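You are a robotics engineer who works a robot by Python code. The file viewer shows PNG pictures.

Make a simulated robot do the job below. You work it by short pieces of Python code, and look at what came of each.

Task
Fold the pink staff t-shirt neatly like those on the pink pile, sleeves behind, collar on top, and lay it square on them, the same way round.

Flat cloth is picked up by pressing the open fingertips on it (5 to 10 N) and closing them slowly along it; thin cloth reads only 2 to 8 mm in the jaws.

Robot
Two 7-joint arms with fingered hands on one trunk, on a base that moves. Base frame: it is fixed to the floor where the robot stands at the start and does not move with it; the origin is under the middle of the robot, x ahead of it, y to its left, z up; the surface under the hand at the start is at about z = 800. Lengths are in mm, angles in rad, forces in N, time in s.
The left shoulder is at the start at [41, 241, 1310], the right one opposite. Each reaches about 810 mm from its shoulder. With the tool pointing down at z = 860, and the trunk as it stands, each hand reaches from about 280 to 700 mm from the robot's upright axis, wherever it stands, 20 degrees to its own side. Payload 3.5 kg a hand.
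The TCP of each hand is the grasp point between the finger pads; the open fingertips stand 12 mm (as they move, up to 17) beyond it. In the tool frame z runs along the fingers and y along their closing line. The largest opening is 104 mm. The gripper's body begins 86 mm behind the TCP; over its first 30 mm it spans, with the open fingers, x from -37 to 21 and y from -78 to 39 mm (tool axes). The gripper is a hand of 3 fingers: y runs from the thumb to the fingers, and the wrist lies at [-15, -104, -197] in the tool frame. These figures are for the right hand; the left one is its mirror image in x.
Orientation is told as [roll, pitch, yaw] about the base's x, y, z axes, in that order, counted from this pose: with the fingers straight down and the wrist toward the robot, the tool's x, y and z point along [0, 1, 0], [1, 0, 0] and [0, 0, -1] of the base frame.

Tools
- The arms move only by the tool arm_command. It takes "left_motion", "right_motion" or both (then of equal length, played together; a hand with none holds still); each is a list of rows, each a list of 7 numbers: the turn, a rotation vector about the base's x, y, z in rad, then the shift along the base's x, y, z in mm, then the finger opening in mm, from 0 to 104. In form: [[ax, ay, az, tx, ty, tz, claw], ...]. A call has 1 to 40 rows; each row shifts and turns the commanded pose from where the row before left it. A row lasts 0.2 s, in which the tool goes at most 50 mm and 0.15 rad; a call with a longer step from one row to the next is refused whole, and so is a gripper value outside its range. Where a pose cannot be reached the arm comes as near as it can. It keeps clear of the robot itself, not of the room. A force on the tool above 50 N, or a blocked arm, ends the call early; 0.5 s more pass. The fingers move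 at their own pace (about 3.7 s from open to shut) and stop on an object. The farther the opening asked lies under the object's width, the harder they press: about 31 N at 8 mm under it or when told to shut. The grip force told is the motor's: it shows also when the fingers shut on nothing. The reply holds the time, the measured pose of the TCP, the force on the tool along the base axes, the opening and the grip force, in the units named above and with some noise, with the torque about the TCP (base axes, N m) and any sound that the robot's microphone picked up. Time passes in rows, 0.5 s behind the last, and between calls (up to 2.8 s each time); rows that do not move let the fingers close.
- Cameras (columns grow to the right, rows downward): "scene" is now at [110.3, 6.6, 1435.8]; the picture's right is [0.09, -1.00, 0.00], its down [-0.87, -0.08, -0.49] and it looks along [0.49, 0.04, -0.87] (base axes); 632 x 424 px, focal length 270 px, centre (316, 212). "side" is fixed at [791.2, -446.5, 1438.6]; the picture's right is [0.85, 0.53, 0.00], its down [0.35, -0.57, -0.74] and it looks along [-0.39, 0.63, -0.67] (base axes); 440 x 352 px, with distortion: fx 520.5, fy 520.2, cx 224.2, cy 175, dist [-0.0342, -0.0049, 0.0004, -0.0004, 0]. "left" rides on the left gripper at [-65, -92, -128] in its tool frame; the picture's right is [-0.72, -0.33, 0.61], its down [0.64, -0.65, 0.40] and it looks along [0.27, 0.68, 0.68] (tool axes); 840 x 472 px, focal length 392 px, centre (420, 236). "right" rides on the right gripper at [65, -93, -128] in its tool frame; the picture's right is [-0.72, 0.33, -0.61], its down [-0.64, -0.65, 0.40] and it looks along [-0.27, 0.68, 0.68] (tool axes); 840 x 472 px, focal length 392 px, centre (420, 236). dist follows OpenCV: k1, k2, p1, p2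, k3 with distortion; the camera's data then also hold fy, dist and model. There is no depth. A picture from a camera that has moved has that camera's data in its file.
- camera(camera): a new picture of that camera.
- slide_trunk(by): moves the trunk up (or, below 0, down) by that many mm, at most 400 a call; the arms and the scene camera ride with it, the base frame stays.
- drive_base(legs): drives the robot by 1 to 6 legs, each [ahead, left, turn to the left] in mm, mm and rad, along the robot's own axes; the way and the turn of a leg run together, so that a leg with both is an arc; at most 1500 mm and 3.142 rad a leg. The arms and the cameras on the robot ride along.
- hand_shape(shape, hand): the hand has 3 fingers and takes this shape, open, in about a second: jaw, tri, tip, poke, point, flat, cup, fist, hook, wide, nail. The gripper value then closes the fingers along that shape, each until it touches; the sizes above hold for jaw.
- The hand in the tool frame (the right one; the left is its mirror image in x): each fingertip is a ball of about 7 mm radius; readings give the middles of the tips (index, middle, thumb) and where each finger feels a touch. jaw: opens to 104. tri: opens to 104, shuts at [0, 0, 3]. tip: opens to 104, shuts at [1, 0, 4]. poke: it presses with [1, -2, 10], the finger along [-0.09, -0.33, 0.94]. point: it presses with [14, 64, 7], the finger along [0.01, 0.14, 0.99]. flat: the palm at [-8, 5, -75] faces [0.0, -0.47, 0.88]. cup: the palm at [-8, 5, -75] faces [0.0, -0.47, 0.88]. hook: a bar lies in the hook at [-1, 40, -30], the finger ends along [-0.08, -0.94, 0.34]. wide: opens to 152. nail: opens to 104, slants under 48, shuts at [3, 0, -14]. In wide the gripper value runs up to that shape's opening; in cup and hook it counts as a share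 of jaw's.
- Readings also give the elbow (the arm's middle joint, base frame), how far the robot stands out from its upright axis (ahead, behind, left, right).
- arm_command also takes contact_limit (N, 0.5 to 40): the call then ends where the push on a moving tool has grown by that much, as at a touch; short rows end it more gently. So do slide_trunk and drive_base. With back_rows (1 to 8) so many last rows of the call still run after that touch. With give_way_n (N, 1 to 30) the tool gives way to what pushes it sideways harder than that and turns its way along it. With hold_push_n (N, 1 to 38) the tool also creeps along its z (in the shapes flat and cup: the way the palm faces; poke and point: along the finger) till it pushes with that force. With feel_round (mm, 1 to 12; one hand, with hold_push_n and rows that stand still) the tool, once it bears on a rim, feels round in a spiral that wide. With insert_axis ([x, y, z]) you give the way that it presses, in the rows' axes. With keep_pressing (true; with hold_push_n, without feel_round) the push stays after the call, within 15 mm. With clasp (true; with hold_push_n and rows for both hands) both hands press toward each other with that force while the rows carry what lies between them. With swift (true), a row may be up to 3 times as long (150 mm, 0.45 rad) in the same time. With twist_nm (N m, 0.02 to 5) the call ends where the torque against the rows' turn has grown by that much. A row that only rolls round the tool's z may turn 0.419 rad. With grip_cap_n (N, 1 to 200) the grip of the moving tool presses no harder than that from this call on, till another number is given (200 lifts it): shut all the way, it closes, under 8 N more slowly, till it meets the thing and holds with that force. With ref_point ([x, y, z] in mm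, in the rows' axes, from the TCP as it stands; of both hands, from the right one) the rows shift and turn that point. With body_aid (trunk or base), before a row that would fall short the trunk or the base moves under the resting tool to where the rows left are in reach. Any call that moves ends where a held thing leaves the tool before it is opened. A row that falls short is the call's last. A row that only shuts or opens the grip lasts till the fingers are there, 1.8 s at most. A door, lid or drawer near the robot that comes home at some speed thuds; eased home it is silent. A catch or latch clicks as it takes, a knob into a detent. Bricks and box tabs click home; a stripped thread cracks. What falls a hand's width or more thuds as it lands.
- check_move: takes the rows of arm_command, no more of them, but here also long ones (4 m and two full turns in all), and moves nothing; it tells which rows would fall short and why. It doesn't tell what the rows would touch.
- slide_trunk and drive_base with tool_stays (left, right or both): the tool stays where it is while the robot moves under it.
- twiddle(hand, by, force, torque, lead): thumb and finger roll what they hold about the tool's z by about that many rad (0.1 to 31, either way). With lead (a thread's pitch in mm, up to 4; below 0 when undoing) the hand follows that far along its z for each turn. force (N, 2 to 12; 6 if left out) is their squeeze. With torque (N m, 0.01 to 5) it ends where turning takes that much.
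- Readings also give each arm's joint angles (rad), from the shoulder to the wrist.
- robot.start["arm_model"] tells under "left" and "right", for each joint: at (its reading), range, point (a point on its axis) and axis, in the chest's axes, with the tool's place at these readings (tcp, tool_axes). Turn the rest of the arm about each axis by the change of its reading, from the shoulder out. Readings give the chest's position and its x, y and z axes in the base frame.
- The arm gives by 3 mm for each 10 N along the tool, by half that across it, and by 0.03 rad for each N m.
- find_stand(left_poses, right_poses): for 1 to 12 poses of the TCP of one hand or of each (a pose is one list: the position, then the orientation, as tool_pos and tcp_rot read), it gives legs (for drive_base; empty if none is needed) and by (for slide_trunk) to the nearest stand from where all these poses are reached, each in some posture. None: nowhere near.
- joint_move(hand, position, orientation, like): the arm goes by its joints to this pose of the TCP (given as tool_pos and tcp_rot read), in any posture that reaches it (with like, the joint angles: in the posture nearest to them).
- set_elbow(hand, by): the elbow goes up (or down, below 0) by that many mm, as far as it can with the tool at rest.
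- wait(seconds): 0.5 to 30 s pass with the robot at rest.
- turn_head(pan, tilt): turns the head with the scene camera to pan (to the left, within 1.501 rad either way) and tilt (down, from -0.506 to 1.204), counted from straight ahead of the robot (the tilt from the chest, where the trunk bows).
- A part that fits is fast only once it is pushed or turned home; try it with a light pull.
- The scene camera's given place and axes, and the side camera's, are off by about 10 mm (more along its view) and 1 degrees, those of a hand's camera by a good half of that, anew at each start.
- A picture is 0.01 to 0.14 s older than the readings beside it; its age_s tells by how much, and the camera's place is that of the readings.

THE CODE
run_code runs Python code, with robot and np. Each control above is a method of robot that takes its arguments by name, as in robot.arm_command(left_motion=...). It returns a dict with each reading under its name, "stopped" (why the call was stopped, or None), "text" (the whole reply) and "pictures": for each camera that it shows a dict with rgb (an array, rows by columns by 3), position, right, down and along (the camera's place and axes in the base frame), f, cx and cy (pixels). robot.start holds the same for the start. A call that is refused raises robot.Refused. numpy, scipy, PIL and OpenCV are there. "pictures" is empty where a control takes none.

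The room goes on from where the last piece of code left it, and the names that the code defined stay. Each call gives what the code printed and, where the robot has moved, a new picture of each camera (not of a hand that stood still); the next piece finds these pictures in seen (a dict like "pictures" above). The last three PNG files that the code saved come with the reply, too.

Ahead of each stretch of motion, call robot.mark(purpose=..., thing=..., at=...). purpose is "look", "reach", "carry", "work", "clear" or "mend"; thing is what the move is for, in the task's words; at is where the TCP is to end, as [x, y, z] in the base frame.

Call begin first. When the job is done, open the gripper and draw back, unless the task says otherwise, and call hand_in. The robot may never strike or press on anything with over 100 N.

Request:
begin()

```text
The code runs in /workdir/runs/start0.
t: 0.0
left_tool_pos: [382.2, 147.4, 1040.8]
left_tcp_rot: [0.0, 0.0, 0.0]
left_contact_force: [0.0, 0.0, 0.0]
left_wrist_torque: [0.0, 0.0, 0.0]
left_opening: 103.7
left_gripper_force: 0.2
left_shape: jaw
left_fingertips: [[-6.1, 58.3, 2.9], [11.0, 59.0, 3.4], [-0.3, -58.5, 2.1]]
left_joint angles: [0.665, 0.625, -0.855, 2.421, 0.379, -1.876, 1.086]
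left_elbow: [203.0, 399.0, 1109.0]
right_tool_pos: [439.8, -172.1, 1035.6]
right_tcp_rot: [0.0, 0.002, 0.0]
right_contact_force: [0.0, 0.0, 0.0]
right_wrist_torque: [0.0, 0.0, 0.0]
right_opening: 103.6
right_gripper_force: 0.0
right_shape: jaw
right_fingertips: [[5.9, 57.3, 3.5], [-10.4, 58.9, 3.6], [0.7, -59.9, 2.3]]
right_joint angles: [0.684, 0.648, -0.759, 2.225, 0.443, -1.716, 0.948]
right_elbow: [206.0, -407.0, 1117.0]
trunk travel left (down, up): [-405.0, 349.0]
robot x, y, heading: [-0.4, 1.6, -0.001]
stands out: [520.0, 240.0, 470.0, 480.0]
chest position: [21.2, 0.0, 1311.0]
chest axes: [[0.9983, 0.0, -0.0589], [0.0, 1.0, 0.0], [0.0589, 0.0, 0.9983]]
head pan, tilt: [0.091, 1.059]
at 0 s; pictures: scene, right, left, side
```

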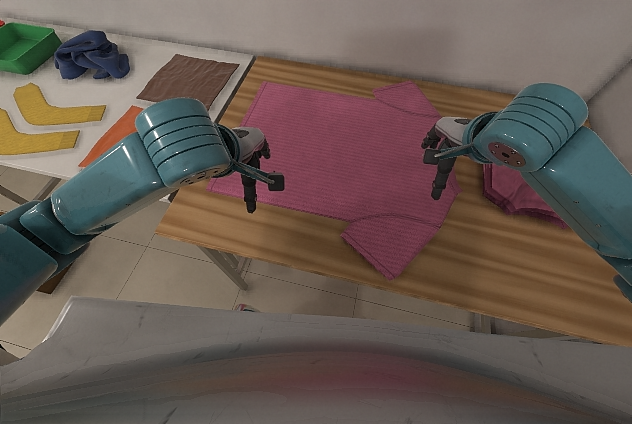

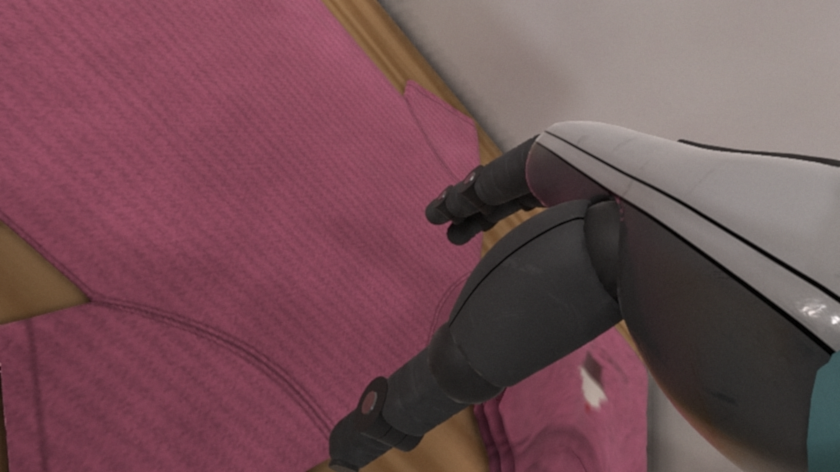

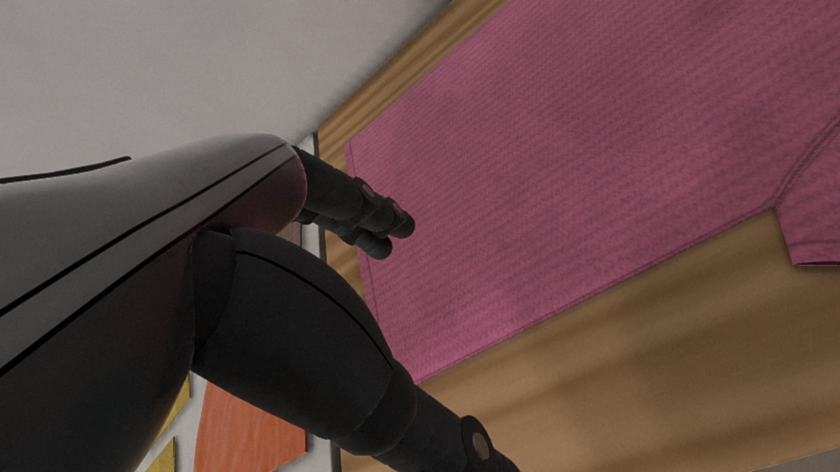

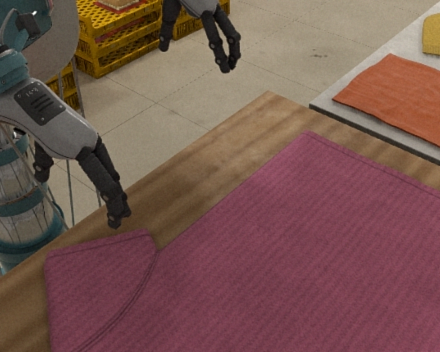

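```python
import cv2, numpy as np
from PIL import Image
S=robot.start
print(S.keys())
P=S['pictures']
for k,v in P.items():
    print(k,{a:(b if a!='rgb' else b.shape) for a,b in v.items()})
print(S['arm_model'])
def save(img,name,scale=1):
    im=Image.fromarray(img)
    if scale!=1: im=im.resize((int(im.width*scale),int(im.height*scale)),Image.LANCZOS)
    im.save(name)
save(P['scene']['rgb'],'scene0.png',2.5)
```

```text
dict_keys(['stopped', 'text', 't', 'left_tool_pos', 'left_tcp_rot', 'left_contact_force', 'left_wrist_torque', 'left_opening', 'left_gripper_force', 'left_shape', 'left_fingertips', 'left_joint angles', 'left_elbow', 'right_tool_pos', 'right_tcp_rot', 'right_contact_force', 'right_wrist_torque', 'right_opening', 'right_gripper_force', 'right_shape', 'right_fingertips', 'right_joint angles', 'right_elbow', 'trunk travel left (down, up)', 'robot x, y, heading', 'stands out', 'chest position', 'chest axes', 'head pan, tilt', 'pictures', 'arm_model'])
scene {'position': array([ 110.3,    6.6, 1435.8]), 'right': array([ 0.0899, -0.996 ,  0.    ]), 'down': array([-0.8687, -0.0784, -0.489 ]), 'along': array([ 0.487 ,  0.044 , -0.8723]), 'f': 270.1, 'cx': 316.0, 'cy': 212.0, 'age_s': 0.023, 'rgb': (424, 632, 3)}
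right {'position': array([ 346.6, -107.2, 1164.3]), 'right': array([ 0.3269, -0.7196,  0.6126]), 'down': array([-0.6535, -0.6404, -0.4035]), 'along': array([ 0.6827, -0.2684, -0.6796]), 'f': 392.3, 'cx': 420.0, 'cy': 236.0, 'age_s': 0.026, 'rgb': (472, 840, 3)}
left {'position': array([ 290.4,   82.4, 1169.1]), 'right': array([-0.3259, -0.7195, -0.6133]), 'down': array([-0.6532,  0.6403, -0.4042]), 'along': array([ 0.6835,  0.2689, -0.6787]), 'f': 392.3, 'cx': 420.0, 'cy': 236.0, 'age_s': 0.046, 'rgb': (472, 840, 3)}
side {'position': array([ 791.2, -446.5, 1438.6]), 'right': array([0.851 , 0.5251, 0.    ]), 'down': array([ 0.3536, -0.573 , -0.7394]), 'along': array([-0.3883,  0.6292, -0.6733]), 'f': 520.5, 'cx': 224.2, 'cy': 175.0, 'fy': 520.2, 'dist': array([-0.0342, -0.0049,  0.0004, -0.0004,  0.    ]), 'model': 'radial', 'age_s': 0.052, 'rgb': (352, 440, 3)}
{'left': {'at': [0.66462, 0.62483, -0.85486, 2.42042, 0.37943, -1.87588, 1.08525], 'range': [[-1.15192, 2.96706], [-0.40143, 2.56563], [-2.56563, 2.56563], [0.03491, 2.51327], [-2.86234, 2.86234], [-2.00713, 2.00713], [-3.00197, 3.00197]], 'point': [[20.0, 173.5, 0.0], [20.0, 240.5, 0.0], [65.3, 293.5, -57.8], [193.5, 399.4, -190.9], [233.0, 322.1, -155.7], [260.4, 162.5, -57.7], [296.1, 162.5, -99.6]], 'axis': [[0.0, -1.0, 0.0], [0.7872, 0.0, 0.6167], [-0.5002, -0.585, 0.6384], [-0.3571, -0.5323, -0.7676], [-0.1452, 0.8434, -0.5174], [-0.6735, -0.4673, -0.5728], [-0.6477, -0.0003, 0.7619]], 'slides': [False, False, False, False, False, False, False], 'tcp': [376.3, 147.4, -248.5], 'tool_axes': [[-0.0008, 1.0, -0.0002], [0.9983, 0.0008, 0.0588], [0.0588, -0.0002, -0.9983]]}, 'right': {'at': [0.68452, 0.64752, -0.76009, 2.2246, 0.44314, -1.71514, 0.94702], 'range': [[-1.15192, 2.96706], [-0.40143, 2.56563], [-2.56563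, 2.56563], [0.03491, 2.51327], [-2.86234, 2.86234], [-2.00713, 2.00713], [-3.00197, 3.00197]], 'point': [[20.0, -173.5, 0.0], [20.0, -240.5, 0.0], [65.6, -295.1, -55.9], [195.8, -406.7, -182.5], [252.7, -339.3, -151.0], [318.5, -187.3, -59.4], [354.0, -187.2, -101.4]], 'axis': [[0.0, -1.0, 0.0], [-0.7747, 0.0, -0.6323], [0.5043, -0.6032, -0.6179], [0.2573, -0.5781, 0.7743], [0.3477, 0.803, 0.484], [0.619, -0.5843, 0.5248], [0.6469, 0.0004, -0.7626]], 'slides': [False, False, False, False, False, False, False], 'tcp': [434.1, -172.1, -250.3], 'tool_axes': [[-0.0001, 1.0, 0.0005], [0.9983, 0.0001, 0.0577], [0.0577, 0.0005, -0.9983]]}}
at 0 s; pictures: scene0.png
```

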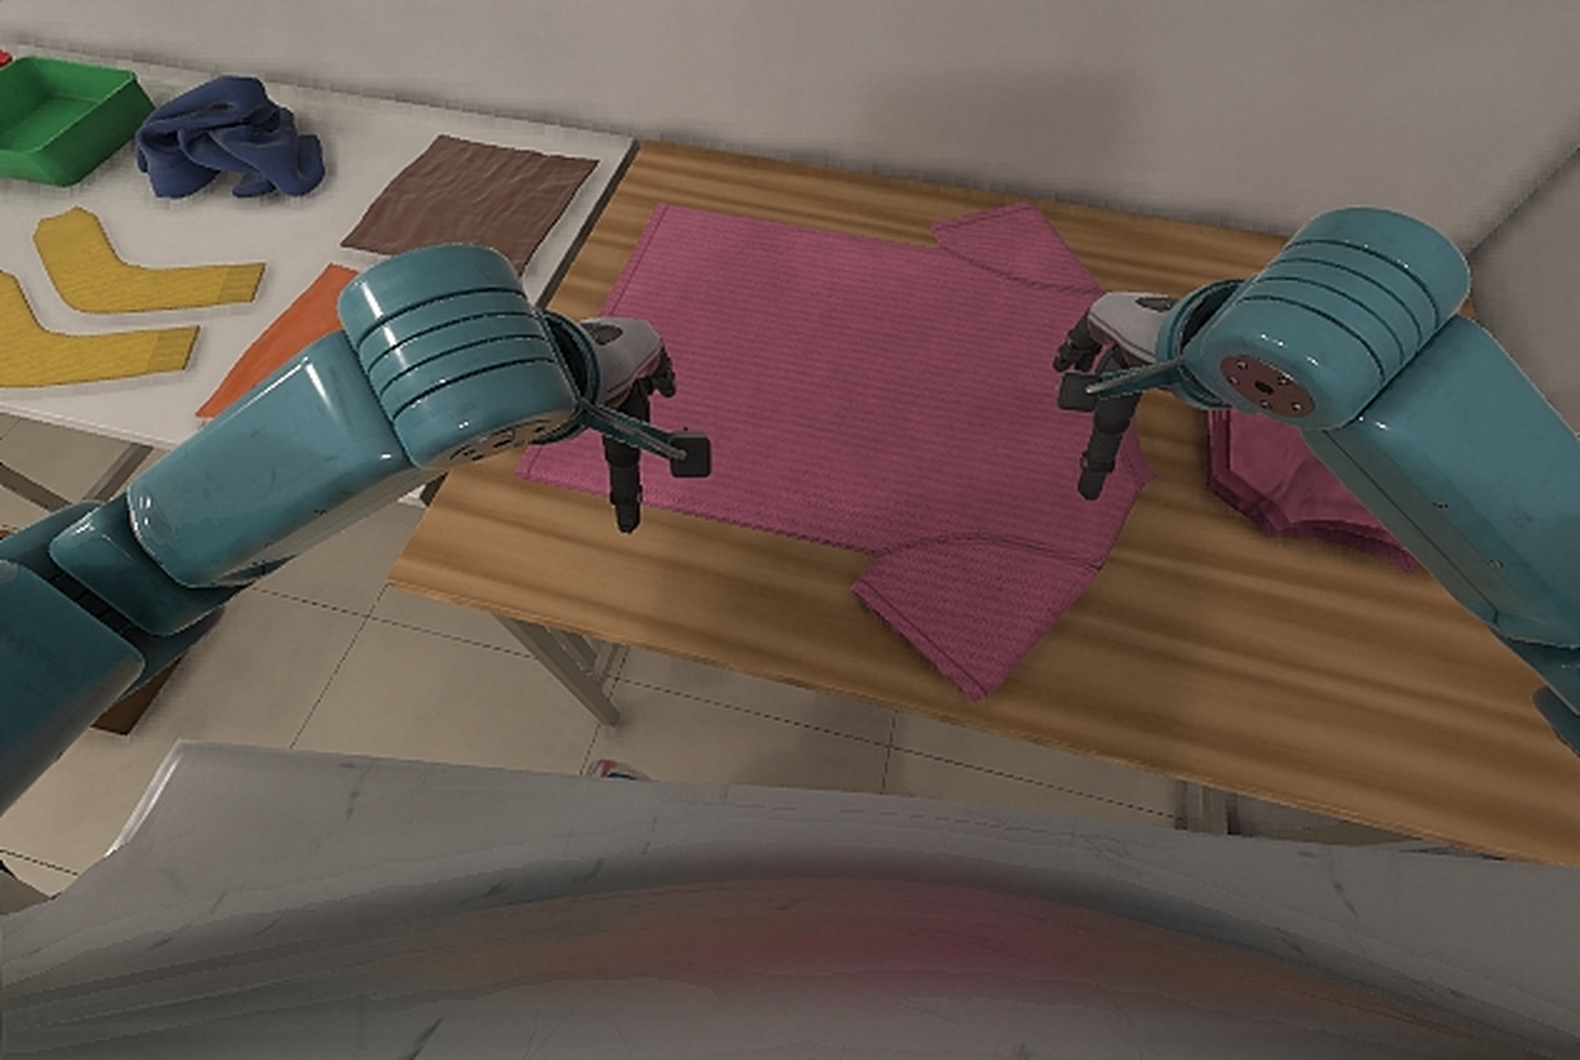

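```python
def proj(cam,pts):
    pts=np.asarray(pts,float); d=pts-cam['position']
    x=d@cam['right']; y=d@cam['down']; z=d@cam['along']
    z=np.where(z>1e-3,z,np.nan)
    a=x/z;b=y/z
    if 'dist' in cam:
        k1,k2,p1,p2,k3=cam['dist']; r2=a*a+b*b
        f=1+k1*r2+k2*r2**2+k3*r2**3
        a,b=a*f+2*p1*a*b+p2*(r2+2*a*a), b*f+p1*(r2+2*b*b)+2*p2*a*b
    return np.stack([cam['f']*a+cam['cx'],cam.get('fy',cam['f'])*b+cam['cy']],-1)
def ray(cam,u,v):
    a=(u-cam['cx'])/cam['f']; b=(v-cam['cy'])/cam.get('fy',cam['f'])
    if 'dist' in cam:
        K=np.array([[cam['f'],0,cam['cx']],[0,cam['fy'],cam['cy']],[0,0,1]])
        a,b=cv2.undistortPoints(np.array([[[u,v]]],float),K,np.array(cam['dist']))[0,0]
    return cam['along']+a*cam['right']+b*cam['down']
def hit(cam,u,v,z=800):
    r=ray(cam,u,v); t=(z-cam['position'][2])/r[2]
    return cam['position']+t*r
def ortho(cam,z=800,xr=(100,950),yr=(-900,600),s=1.0,grid=True,name=None,step=100):
    xs=np.arange(xr[1],xr[0],-1/s); ys=np.arange(yr[1],yr[0],-1/s)
    X,Y=np.meshgrid(xs,ys,indexing='ij')
    uv=proj(cam,np.stack([X,Y,np.full_like(X,z)],-1))
    uv=np.nan_to_num(uv,nan=-10).astype(np.float32)
    im=cv2.remap(cam['rgb'],uv[...,0]-0.5,uv[...,1]-0.5,cv2.INTER_CUBIC)
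    im=np.ascontiguousarray(im)
    if grid:
        ov=im.copy()
        for x in range(int(np.ceil(xr[0]/step))*step,xr[1]+1,step):
            r=int(round((xr[1]-x)*s)); cv2.line(ov,(0,r),(im.shape[1],r),(255,255,255),1); cv2.putText(im,str(x),(2,r-2),0,0.45,(0,255,255),1);cv2.putText(ov,str(x),(2,r-2),0,0.45,(0,255,255),1)
        for y in range(int(np.ceil(yr[0]/step))*step,yr[1]+1,step):
            c=int(round((yr[1]-y)*s)); cv2.line(ov,(c,0),(c,im.shape[0]),(255,255,255),1); cv2.putText(im,str(y),(c+2,12),0,0.45,(0,255,255),1);cv2.putText(ov,str(y),(c+2,12),0,0.45,(0,255,255),1)
        im=cv2.addWeighted(im,0.7,ov,0.3,0)
    if name: Image.fromarray(im).save(name)
    return im
ortho(P['scene'],name='o_scene.png')
ortho(P['right'],name='o_right.png')
ortho(P['side'],name='o_side.png')
```

```text
at 0 s; pictures: o_scene.png, o_right.png, o_side.png
```

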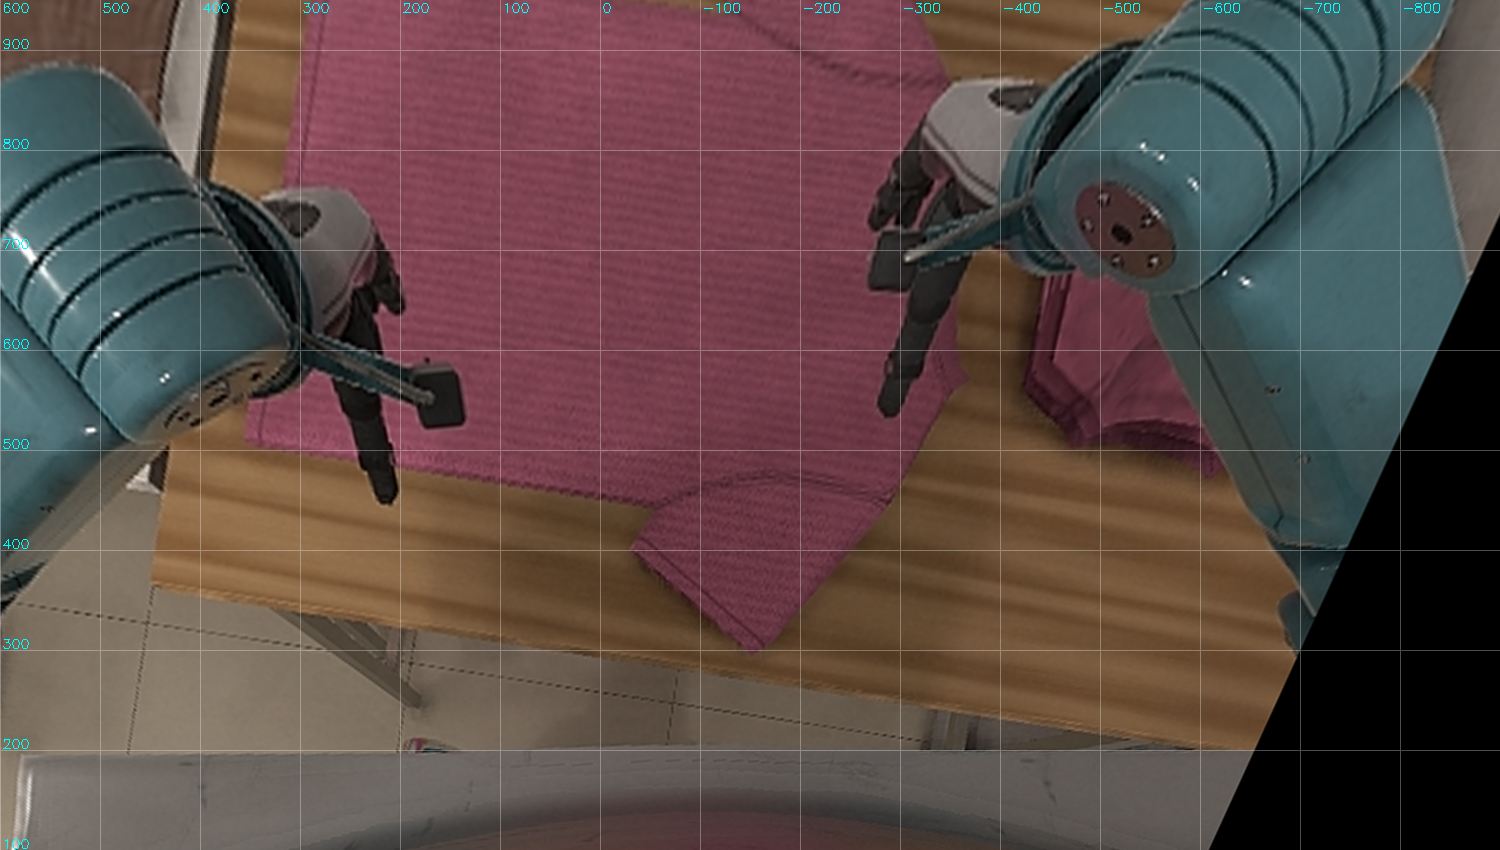

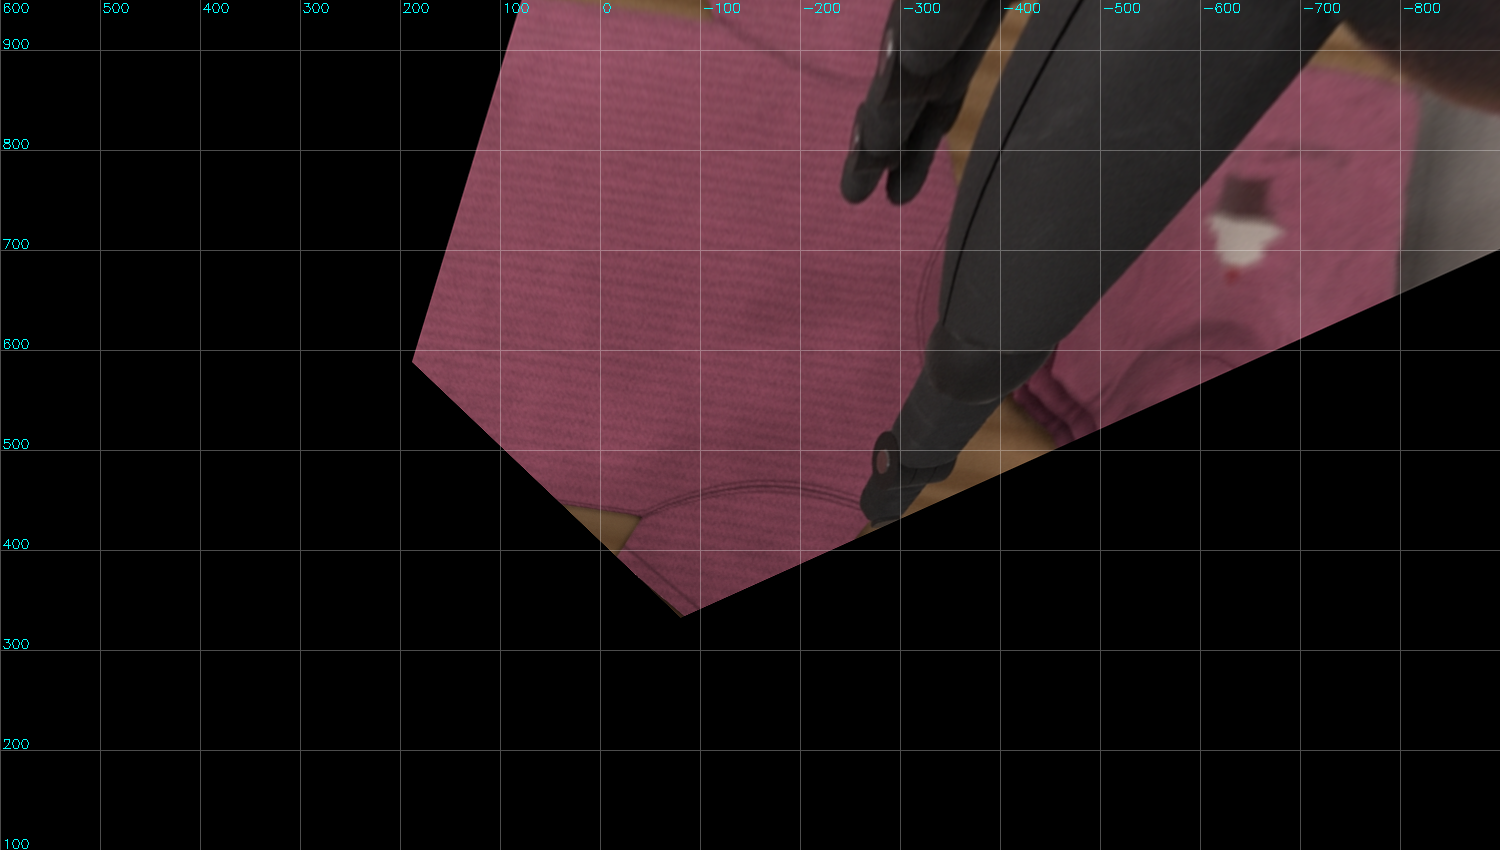

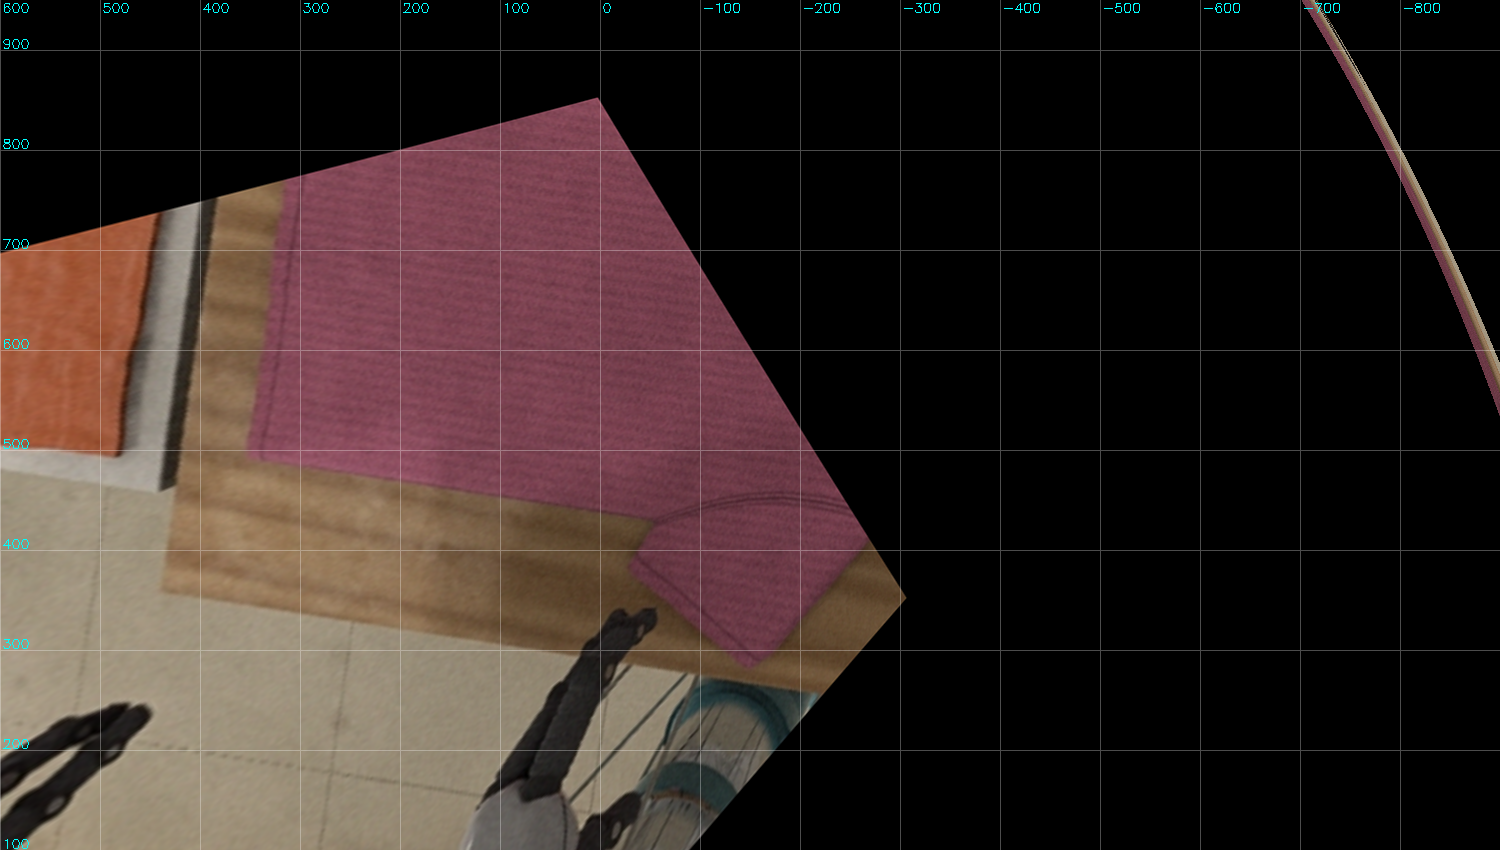

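```python
ortho(P['scene'],xr=(150,1250),yr=(-1000,600),s=0.9,name='o_scene.png')
ortho(P['left'],xr=(150,1250),yr=(-1000,600),s=0.9,name='o_left.png')
ortho(P['right'],xr=(150,1250),yr=(-1000,600),s=0.9,name='o_right.png')
for x in (700,800,900,950,1000):
    for pitch in (0,-0.5):
        r=robot.find_stand(left_poses=[[x+50,200,812,0,pitch,0]],right_poses=[[x,-250,812,0,pitch,0]])
        print(x,pitch,r['text'])
```

```text
700 0 legs: [[150.0, 0.0, 0.0]]
by: -200.0
700 -0.5 legs: []
by: -300.0
800 0 legs: [[150.0, 0.0, 0.0]]
by: -200.0
800 -0.5 legs: [[150.0, 0.0, 0.0]]
by: -200.0
900 0 legs: None
by: None
900 -0.5 legs: [[150.0, 0.0, 0.0]]
by: -200.0
950 0 legs: None
by: None
950 -0.5 legs: None
by: None
1000 0 legs: None
by: None
1000 -0.5 legs: None
by: None
at 0 s; pictures: scene, side, o_scene.png, o_left.png, o_right.png
```

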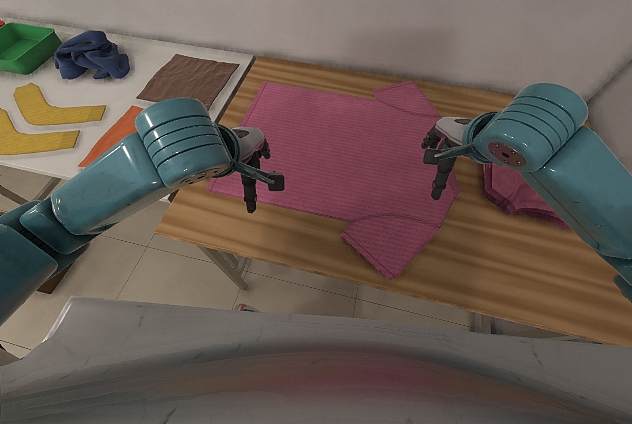

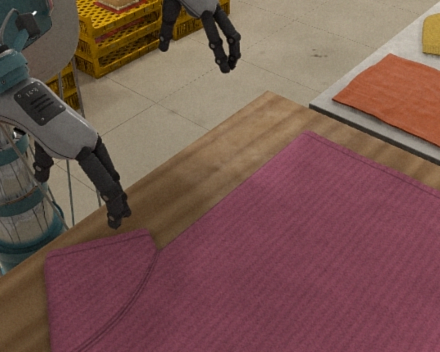

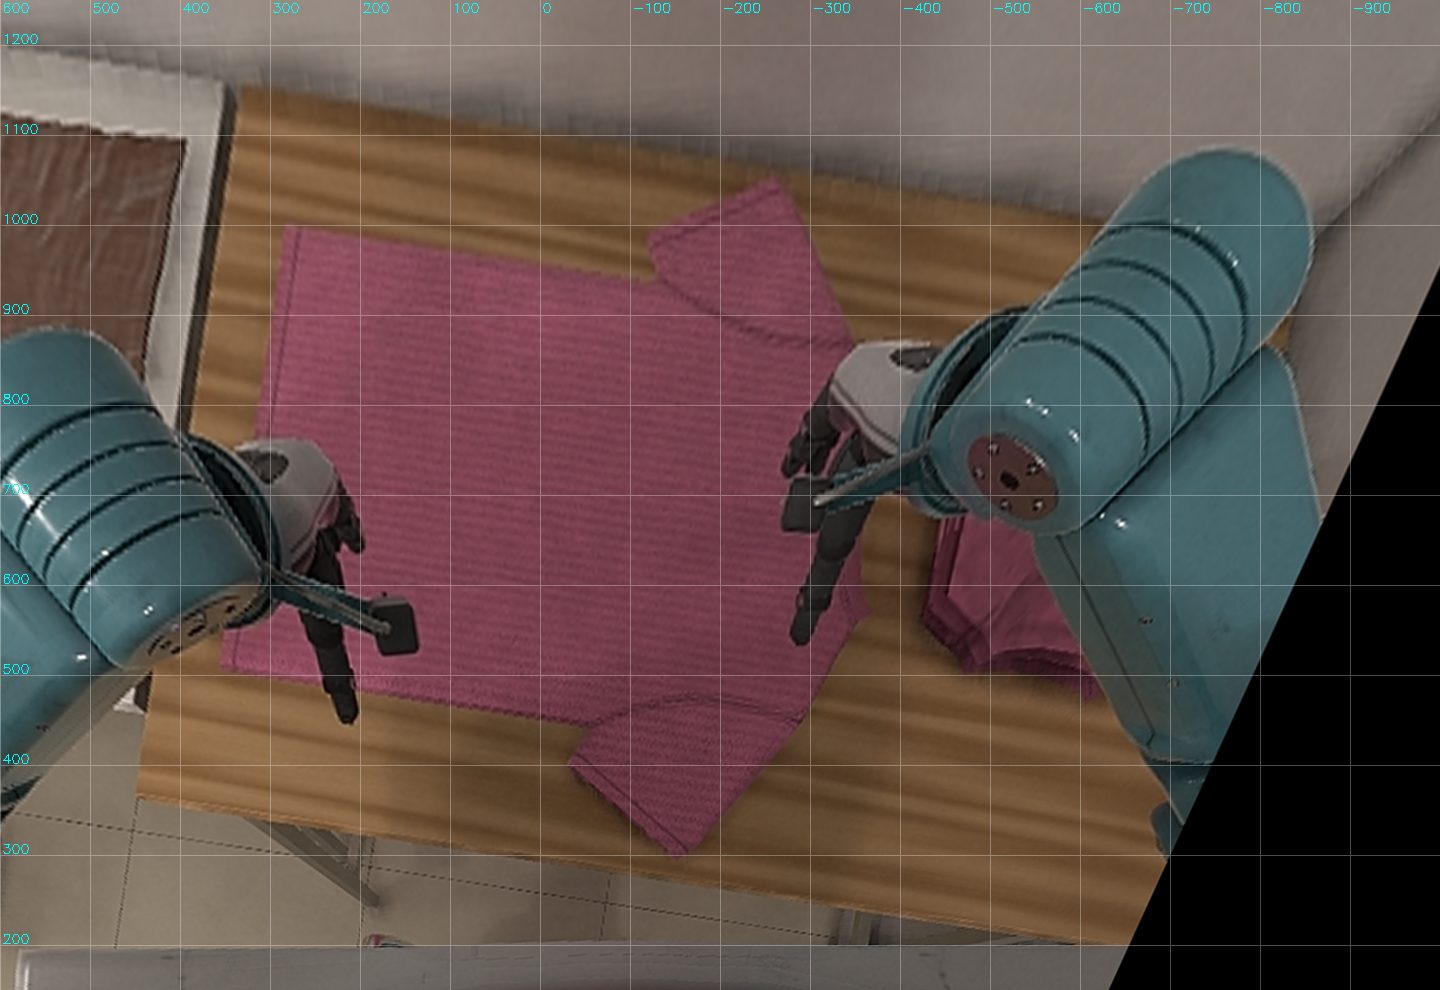

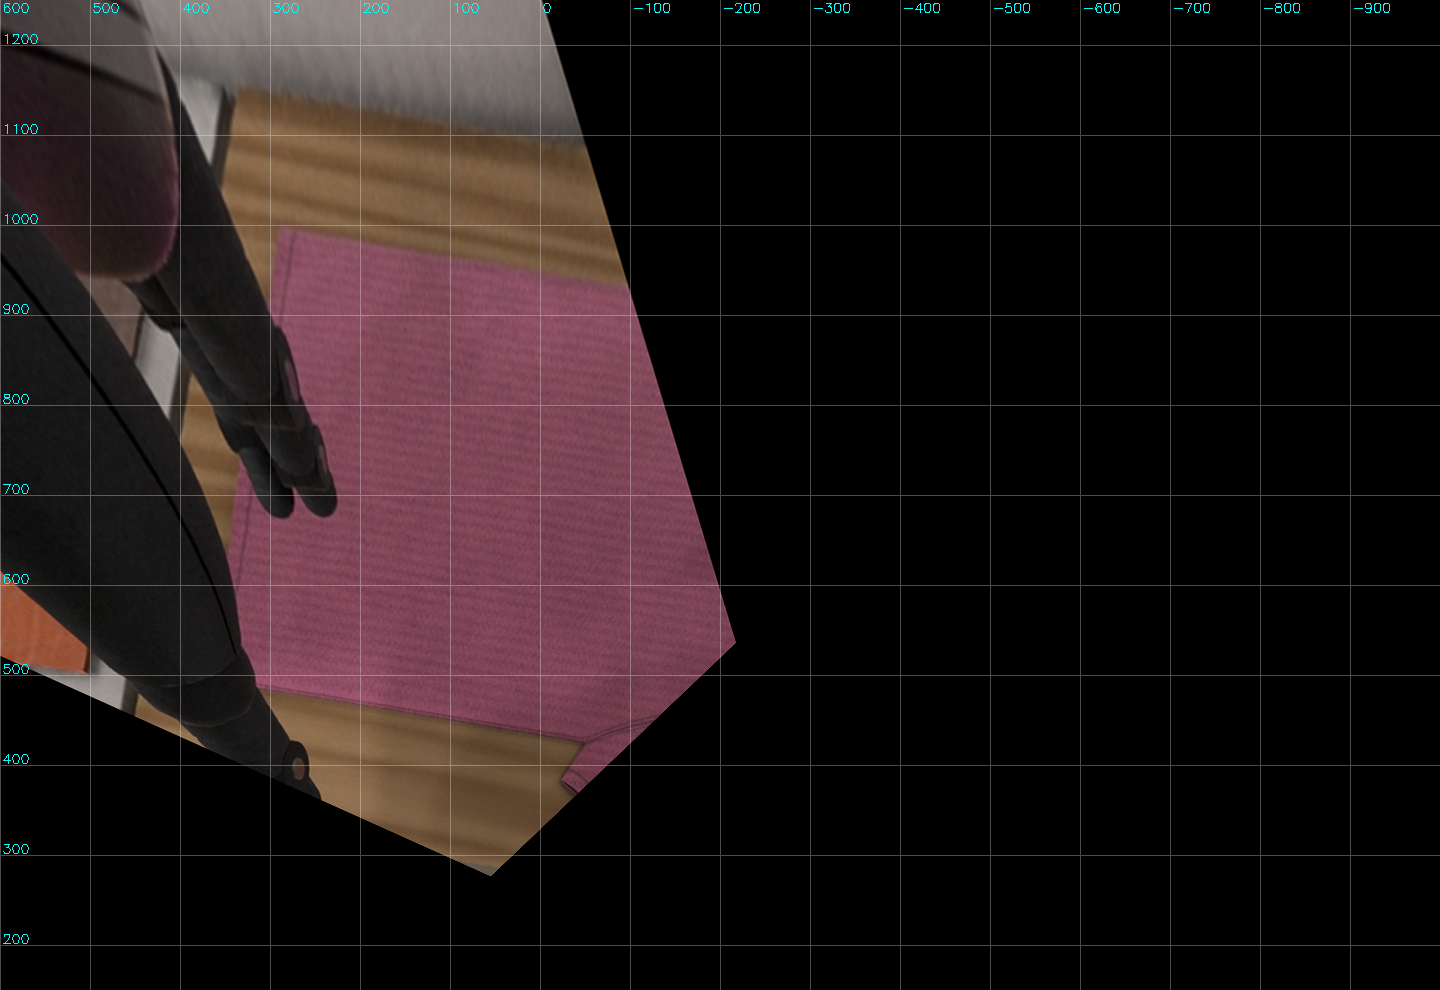

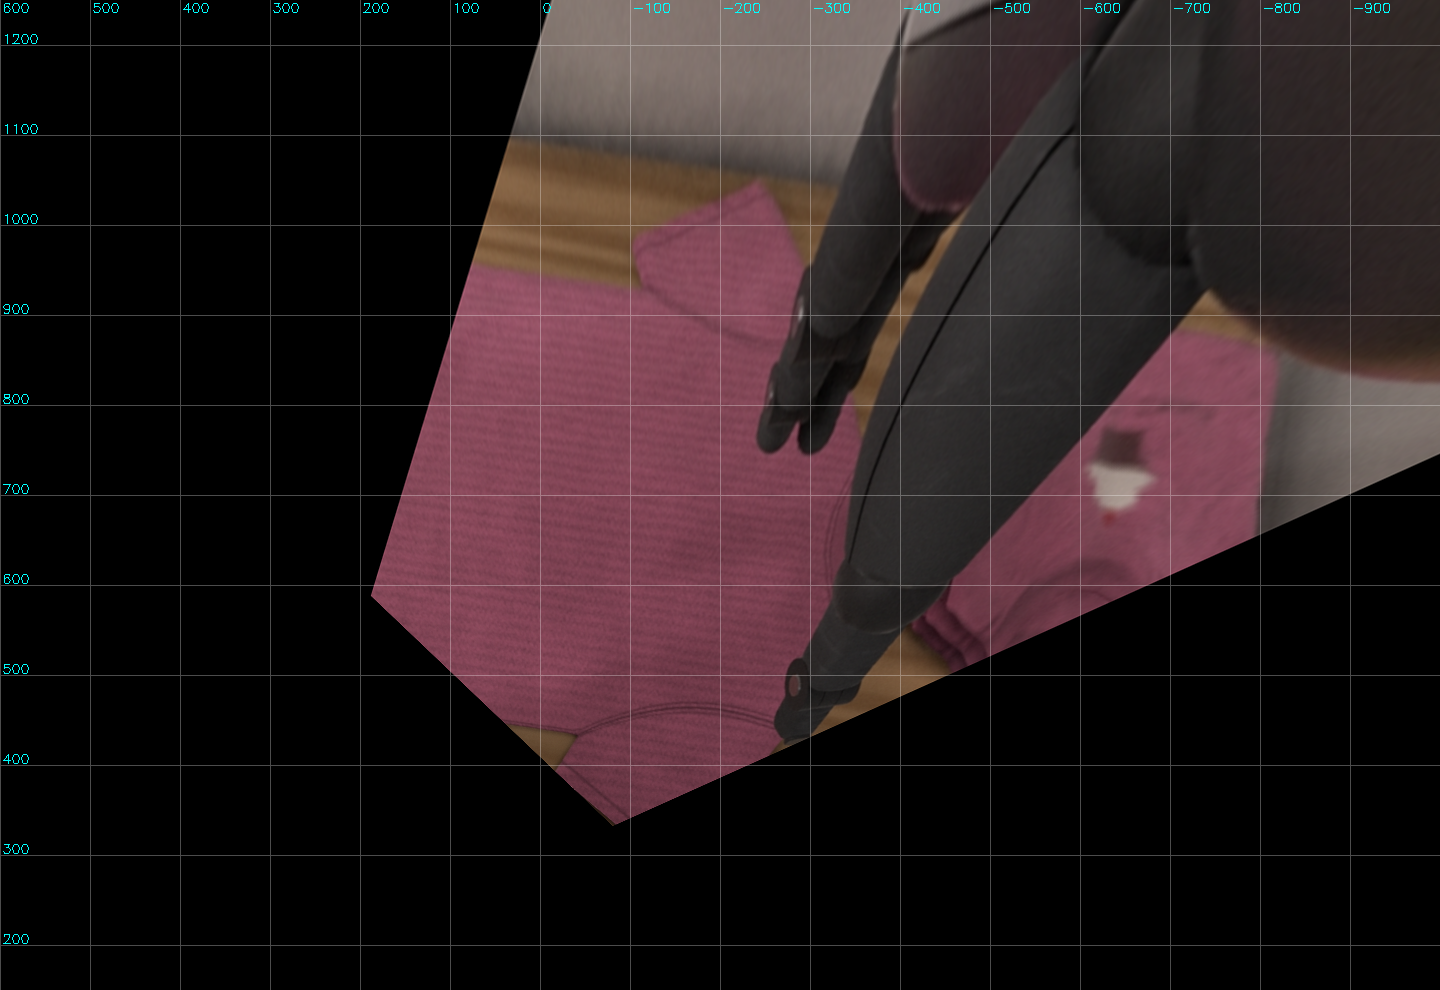

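```python
from scipy.spatial.transform import Rotation as Rot
TH=-0.148
RT=Rot.from_euler('z',TH).as_matrix()
def T2B(p): return RT@np.asarray(p,float)
def B2T(p): return RT.T@np.asarray(p,float)
def camT(cam):
    c=dict(cam)
    for k in ('position','right','down','along'): c[k]=RT.T@cam[k]
    return c
ortho(camT(P['scene']),xr=(200,1150),yr=(-800,600),s=1.0,name='o_scene.png')
for X in (700,750,800,850,880,900,925):
    r=robot.find_stand(left_poses=[list(T2B([X,390,810]))+[0,0,TH]],right_poses=[list(T2B([X,-190,810]))+[0,0,TH]])
    print(X,r['text'].replace('\n',' '))
for X in (850,880,900,925):
    r=robot.find_stand(right_poses=[list(T2B([X,-190,810]))+[0,0,TH]])
    print('R',X,r['text'].replace('\n',' '))
    r=robot.find_stand(left_poses=[list(T2B([X,390,810]))+[0,0,TH]])
    print('L',X,r['text'].replace('\n',' '))
for X in (250,300,400,470,600,700,750):
    pl=T2B([X,390,810]); pr=T2B([X,-190,810])
    r=robot.check_move(left_motion=[[0,0,TH,*(pl-S['left_tool_pos']),60]],right_motion=[[0,0,TH,*(pr-S['right_tool_pos']),60]])
    print(X,r['text'])
```

```text
700 legs: [[150.0, 0.0, 0.0]] by: -200.0
750 legs: [[150.0, 0.0, 0.0]] by: -200.0
800 legs: [[150.0, 0.0, 0.0], [0.0, 0.0, -0.262]] by: -200.0
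850 legs: [[150.0, 0.0, 0.0], [0.0, 0.0, -0.262]] by: -200.0
880 legs: None by: None
900 legs: None by: None
925 legs: None by: None
R 850 legs: [[150.0, 0.0, 0.0]] by: -200.0
L 850 legs: [[150.0, 75.0, 0.0], [0.0, 0.0, -0.524]] by: -200.0
R 880 legs: [[150.0, 0.0, 0.0], [0.0, 0.0, 0.262]] by: -200.0
L 880 legs: [[225.0, 150.0, 0.0], [0.0, 0.0, -0.524]] by: -100.0
R 900 legs: [[150.0, 0.0, 0.0], [0.0, 0.0, 0.262]] by: -200.0
L 900 legs: [[150.0, 150.0, 0.0], [0.0, 0.0, -1.047]] by: -200.0
R 925 legs: [[150.0, -75.0, 0.0], [0.0, 0.0, 0.524]] by: -200.0
L 925 legs: [[225.0, 150.0, 0.0], [0.0, 0.0, -1.047]] by: -100.0
250 every row is in reach
left fingertips at the last pose, as now bent (base frame): [[361.0, 334.0, 807.0], [365.0, 351.0, 806.0], [246.0, 358.0, 808.0]]
right fingertips at the last pose, as now bent (base frame): [[277.0, -227.0, 807.0], [276.0, -244.0, 806.0], [161.0, -216.0, 808.0]]
300 every row is in reach
left fingertips at the last pose, as now bent (base frame): [[411.0, 327.0, 807.0], [414.0, 344.0, 806.0], [296.0, 350.0, 808.0]]
right fingertips at the last pose, as now bent (base frame): [[327.0, -235.0, 807.0], [325.0, -252.0, 806.0], [210.0, -223.0, 808.0]]
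400 every row is in reach
left fingertips at the last pose, as now bent (base frame): [[510.0, 312.0, 807.0], [513.0, 329.0, 806.0], [395.0, 335.0, 808.0]]
right fingertips at the last pose, as now bent (base frame): [[426.0, -249.0, 807.0], [424.0, -266.0, 806.0], [309.0, -238.0, 808.0]]
470 every row is in reach
left fingertips at the last pose, as now bent (base frame): [[579.0, 302.0, 807.0], [582.0, 319.0, 806.0], [464.0, 325.0, 808.0]]
right fingertips at the last pose, as now bent (base frame): [[495.0, -260.0, 807.0], [494.0, -277.0, 806.0], [378.0, -248.0, 808.0]]
600 left hand would fall short: row 1 (row 1: the arm is stretched; short by 17.0 mm and 0.0 rad; the last pose is in reach with the trunk moved by -100.0 mm; with body_aid the robot looks for a place from which the rows are in reach)
left fingertips at the last pose, as now bent (base frame): [[708.0, 283.0, 807.0], [711.0, 300.0, 806.0], [593.0, 306.0, 808.0]]
right fingertips at the last pose, as now bent (base frame): [[624.0, -279.0, 807.0], [622.0, -296.0, 806.0], [507.0, -268.0, 808.0]]
700 left hand would fall short: row 1 (row 1: the arm is stretched; short by 102.0 mm and 0.035 rad; the last pose is in reach with the trunk moved by -250.0 mm; with body_aid the robot looks for a place from which the rows are in reach)
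right hand would fall short: row 1 (row 1: the arm is stretched; short by 20.0 mm and 0.0 rad; the last pose is in reach with the trunk moved by -100.0 mm; with body_aid the robot looks for a place from which the rows are in reach)
left fingertips at the last pose, as now bent (base frame): [[806.0, 268.0, 807.0], [810.0, 285.0, 806.0], [692.0, 291.0, 808.0]]
right fingertips at the last pose, as now bent (base frame): [[723.0, -294.0, 807.0], [721.0, -311.0, 806.0], [606.0, -282.0, 808.0]]
750 left hand would fall short: row 1 (row 1: the arm is stretched; short by 145.0 mm and 0.052 rad; the last pose is in reach with the trunk moved by -400.0 mm; with body_aid the robot looks for a place from which the rows are in reach)
right hand would fall short: row 1 (row 1: the arm is stretched; short by 67.0 mm and 0.035 rad; the last pose is in reach with the trunk moved by -200.0 mm; with body_aid the robot looks for a place from which the rows are in reach)
left fingertips at the last pose, as now bent (base frame): [[856.0, 261.0, 807.0], [859.0, 277.0, 806.0], [741.0, 284.0, 808.0]]
right fingertips at the last pose, as now bent (base frame): [[772.0, -301.0, 807.0], [771.0, -318.0, 806.0], [655.0, -290.0, 808.0]]
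at 0 s; pictures: scene, side, o_scene.png
```

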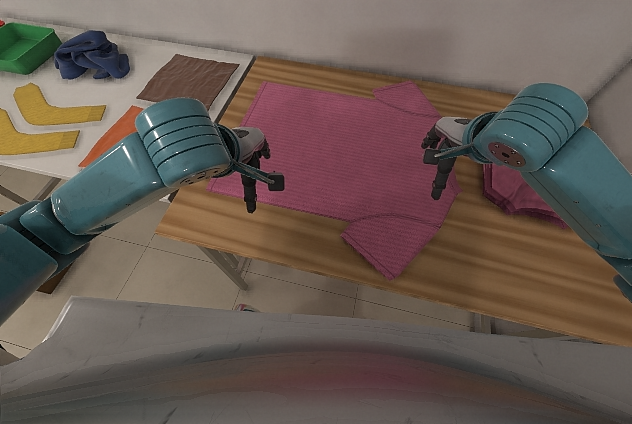

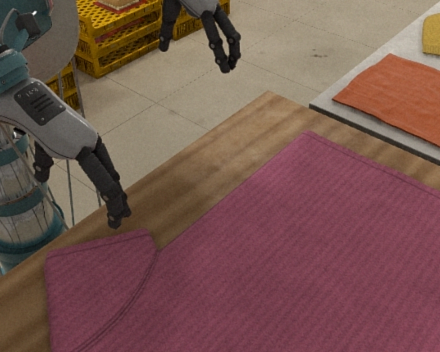

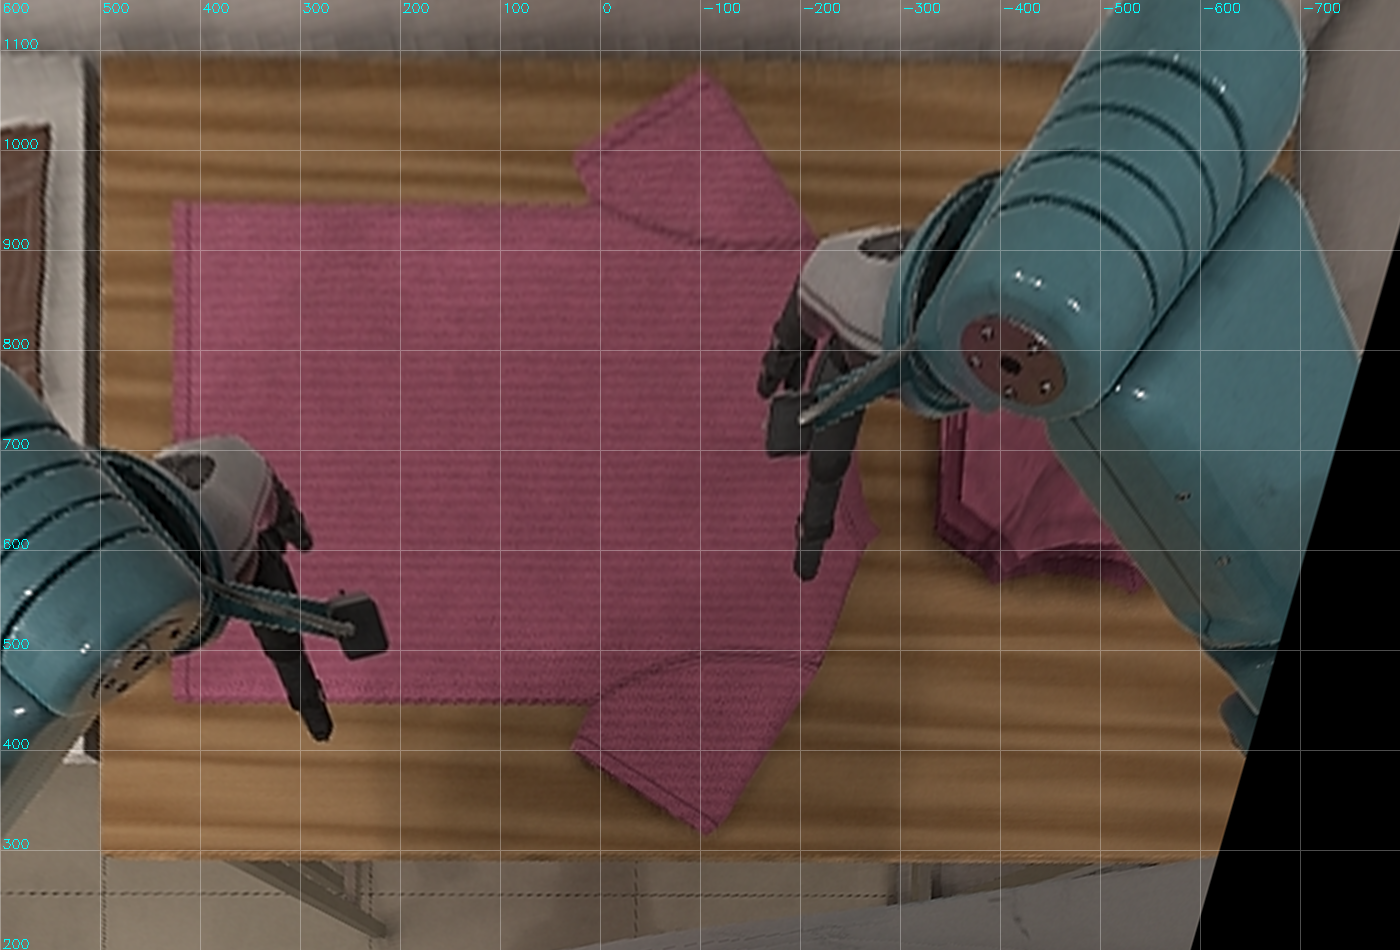

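```python
ims=[ortho(camT(P[k]),xr=(250,1120),yr=(-330,520),s=0.8,step=50) for k in ('scene','side','left','right')]
Image.fromarray(np.vstack([np.hstack(ims[:2]),np.hstack(ims[2:])])).save('cmp.png')
for (xl,xr_,z) in ((285,155,850),(335,205,850),(480,355,812),(460,560,815),(520,620,815),(360,360,1050)):
    pl=np.array([xl,255,z]); pr=np.array([xr_,-255,z])
    r=robot.check_move(left_motion=[[0,0,0,*(pl-S['left_tool_pos']),60]],right_motion=[[0,0,0,*(pr-S['right_tool_pos']),60]])
    print(xl,xr_,r['text'].split('\n')[0:2], r.keys())
```

```text
285 155 ['right hand would fall short: row 1 (row 1: joint 4 at its end (1 is at the shoulder); short by 201.0 mm and 0.0 rad; another posture of the arm reaches the last pose; with body_aid the robot looks for a place from which the rows are in reach)', 'left fingertips at the last pose, as now bent (base frame): [[343.0, 249.0, 847.0], [344.0, 266.0, 846.0], [226.0, 255.0, 848.0]]'] dict_keys(['stopped', 'text', 'right hand would fall short', 'left fingertips at the last pose, as now bent (base frame)', 'right fingertips at the last pose, as now bent (base frame)', 'pictures'])
335 205 ['every row is in reach', 'left fingertips at the last pose, as now bent (base frame): [[393.0, 249.0, 847.0], [394.0, 266.0, 846.0], [276.0, 255.0, 848.0]]'] dict_keys(['stopped', 'text', 'every row is in reach', 'left fingertips at the last pose, as now bent (base frame)', 'right fingertips at the last pose, as now bent (base frame)', 'pictures'])
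480 355 ['every row is in reach', 'left fingertips at the last pose, as now bent (base frame): [[538.0, 249.0, 809.0], [539.0, 266.0, 808.0], [421.0, 255.0, 810.0]]'] dict_keys(['stopped', 'text', 'every row is in reach', 'left fingertips at the last pose, as now bent (base frame)', 'right fingertips at the last pose, as now bent (base frame)', 'pictures'])
460 560 ['every row is in reach', 'left fingertips at the last pose, as now bent (base frame): [[518.0, 249.0, 812.0], [519.0, 266.0, 811.0], [401.0, 255.0, 813.0]]'] dict_keys(['stopped', 'text', 'every row is in reach', 'left fingertips at the last pose, as now bent (base frame)', 'right fingertips at the last pose, as now bent (base frame)', 'pictures'])
520 620 ['every row is in reach', 'left fingertips at the last pose, as now bent (base frame): [[578.0, 249.0, 812.0], [579.0, 266.0, 811.0], [461.0, 255.0, 813.0]]'] dict_keys(['stopped', 'text', 'every row is in reach', 'left fingertips at the last pose, as now bent (base frame)', 'right fingertips at the last pose, as now bent (base frame)', 'pictures'])
360 360 ['left hand would fall short: row 1 (row 1: joint 4 at its end (1 is at the shoulder); short by 48.0 mm and 0.0 rad; the last pose is in reach with the trunk moved by 50.0 mm; with body_aid the robot looks for a place from which the rows are in reach)', 'right hand would fall short: row 1 (row 1: joint 4 at its end (1 is at the shoulder); short by 15.0 mm and 0.0 rad; the last pose is in reach with the trunk moved by 50.0 mm; with body_aid the robot looks for a place from which the rows are in reach)'] dict_keys(['stopped', 'text', 'left hand would fall short', 'right hand would fall short', 'left fingertips at the last pose, as now bent (base frame)', 'right fingertips at the last pose, as now bent (base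 frame)', 'pictures'])
at 0 s; pictures: scene, side, cmp.png
```

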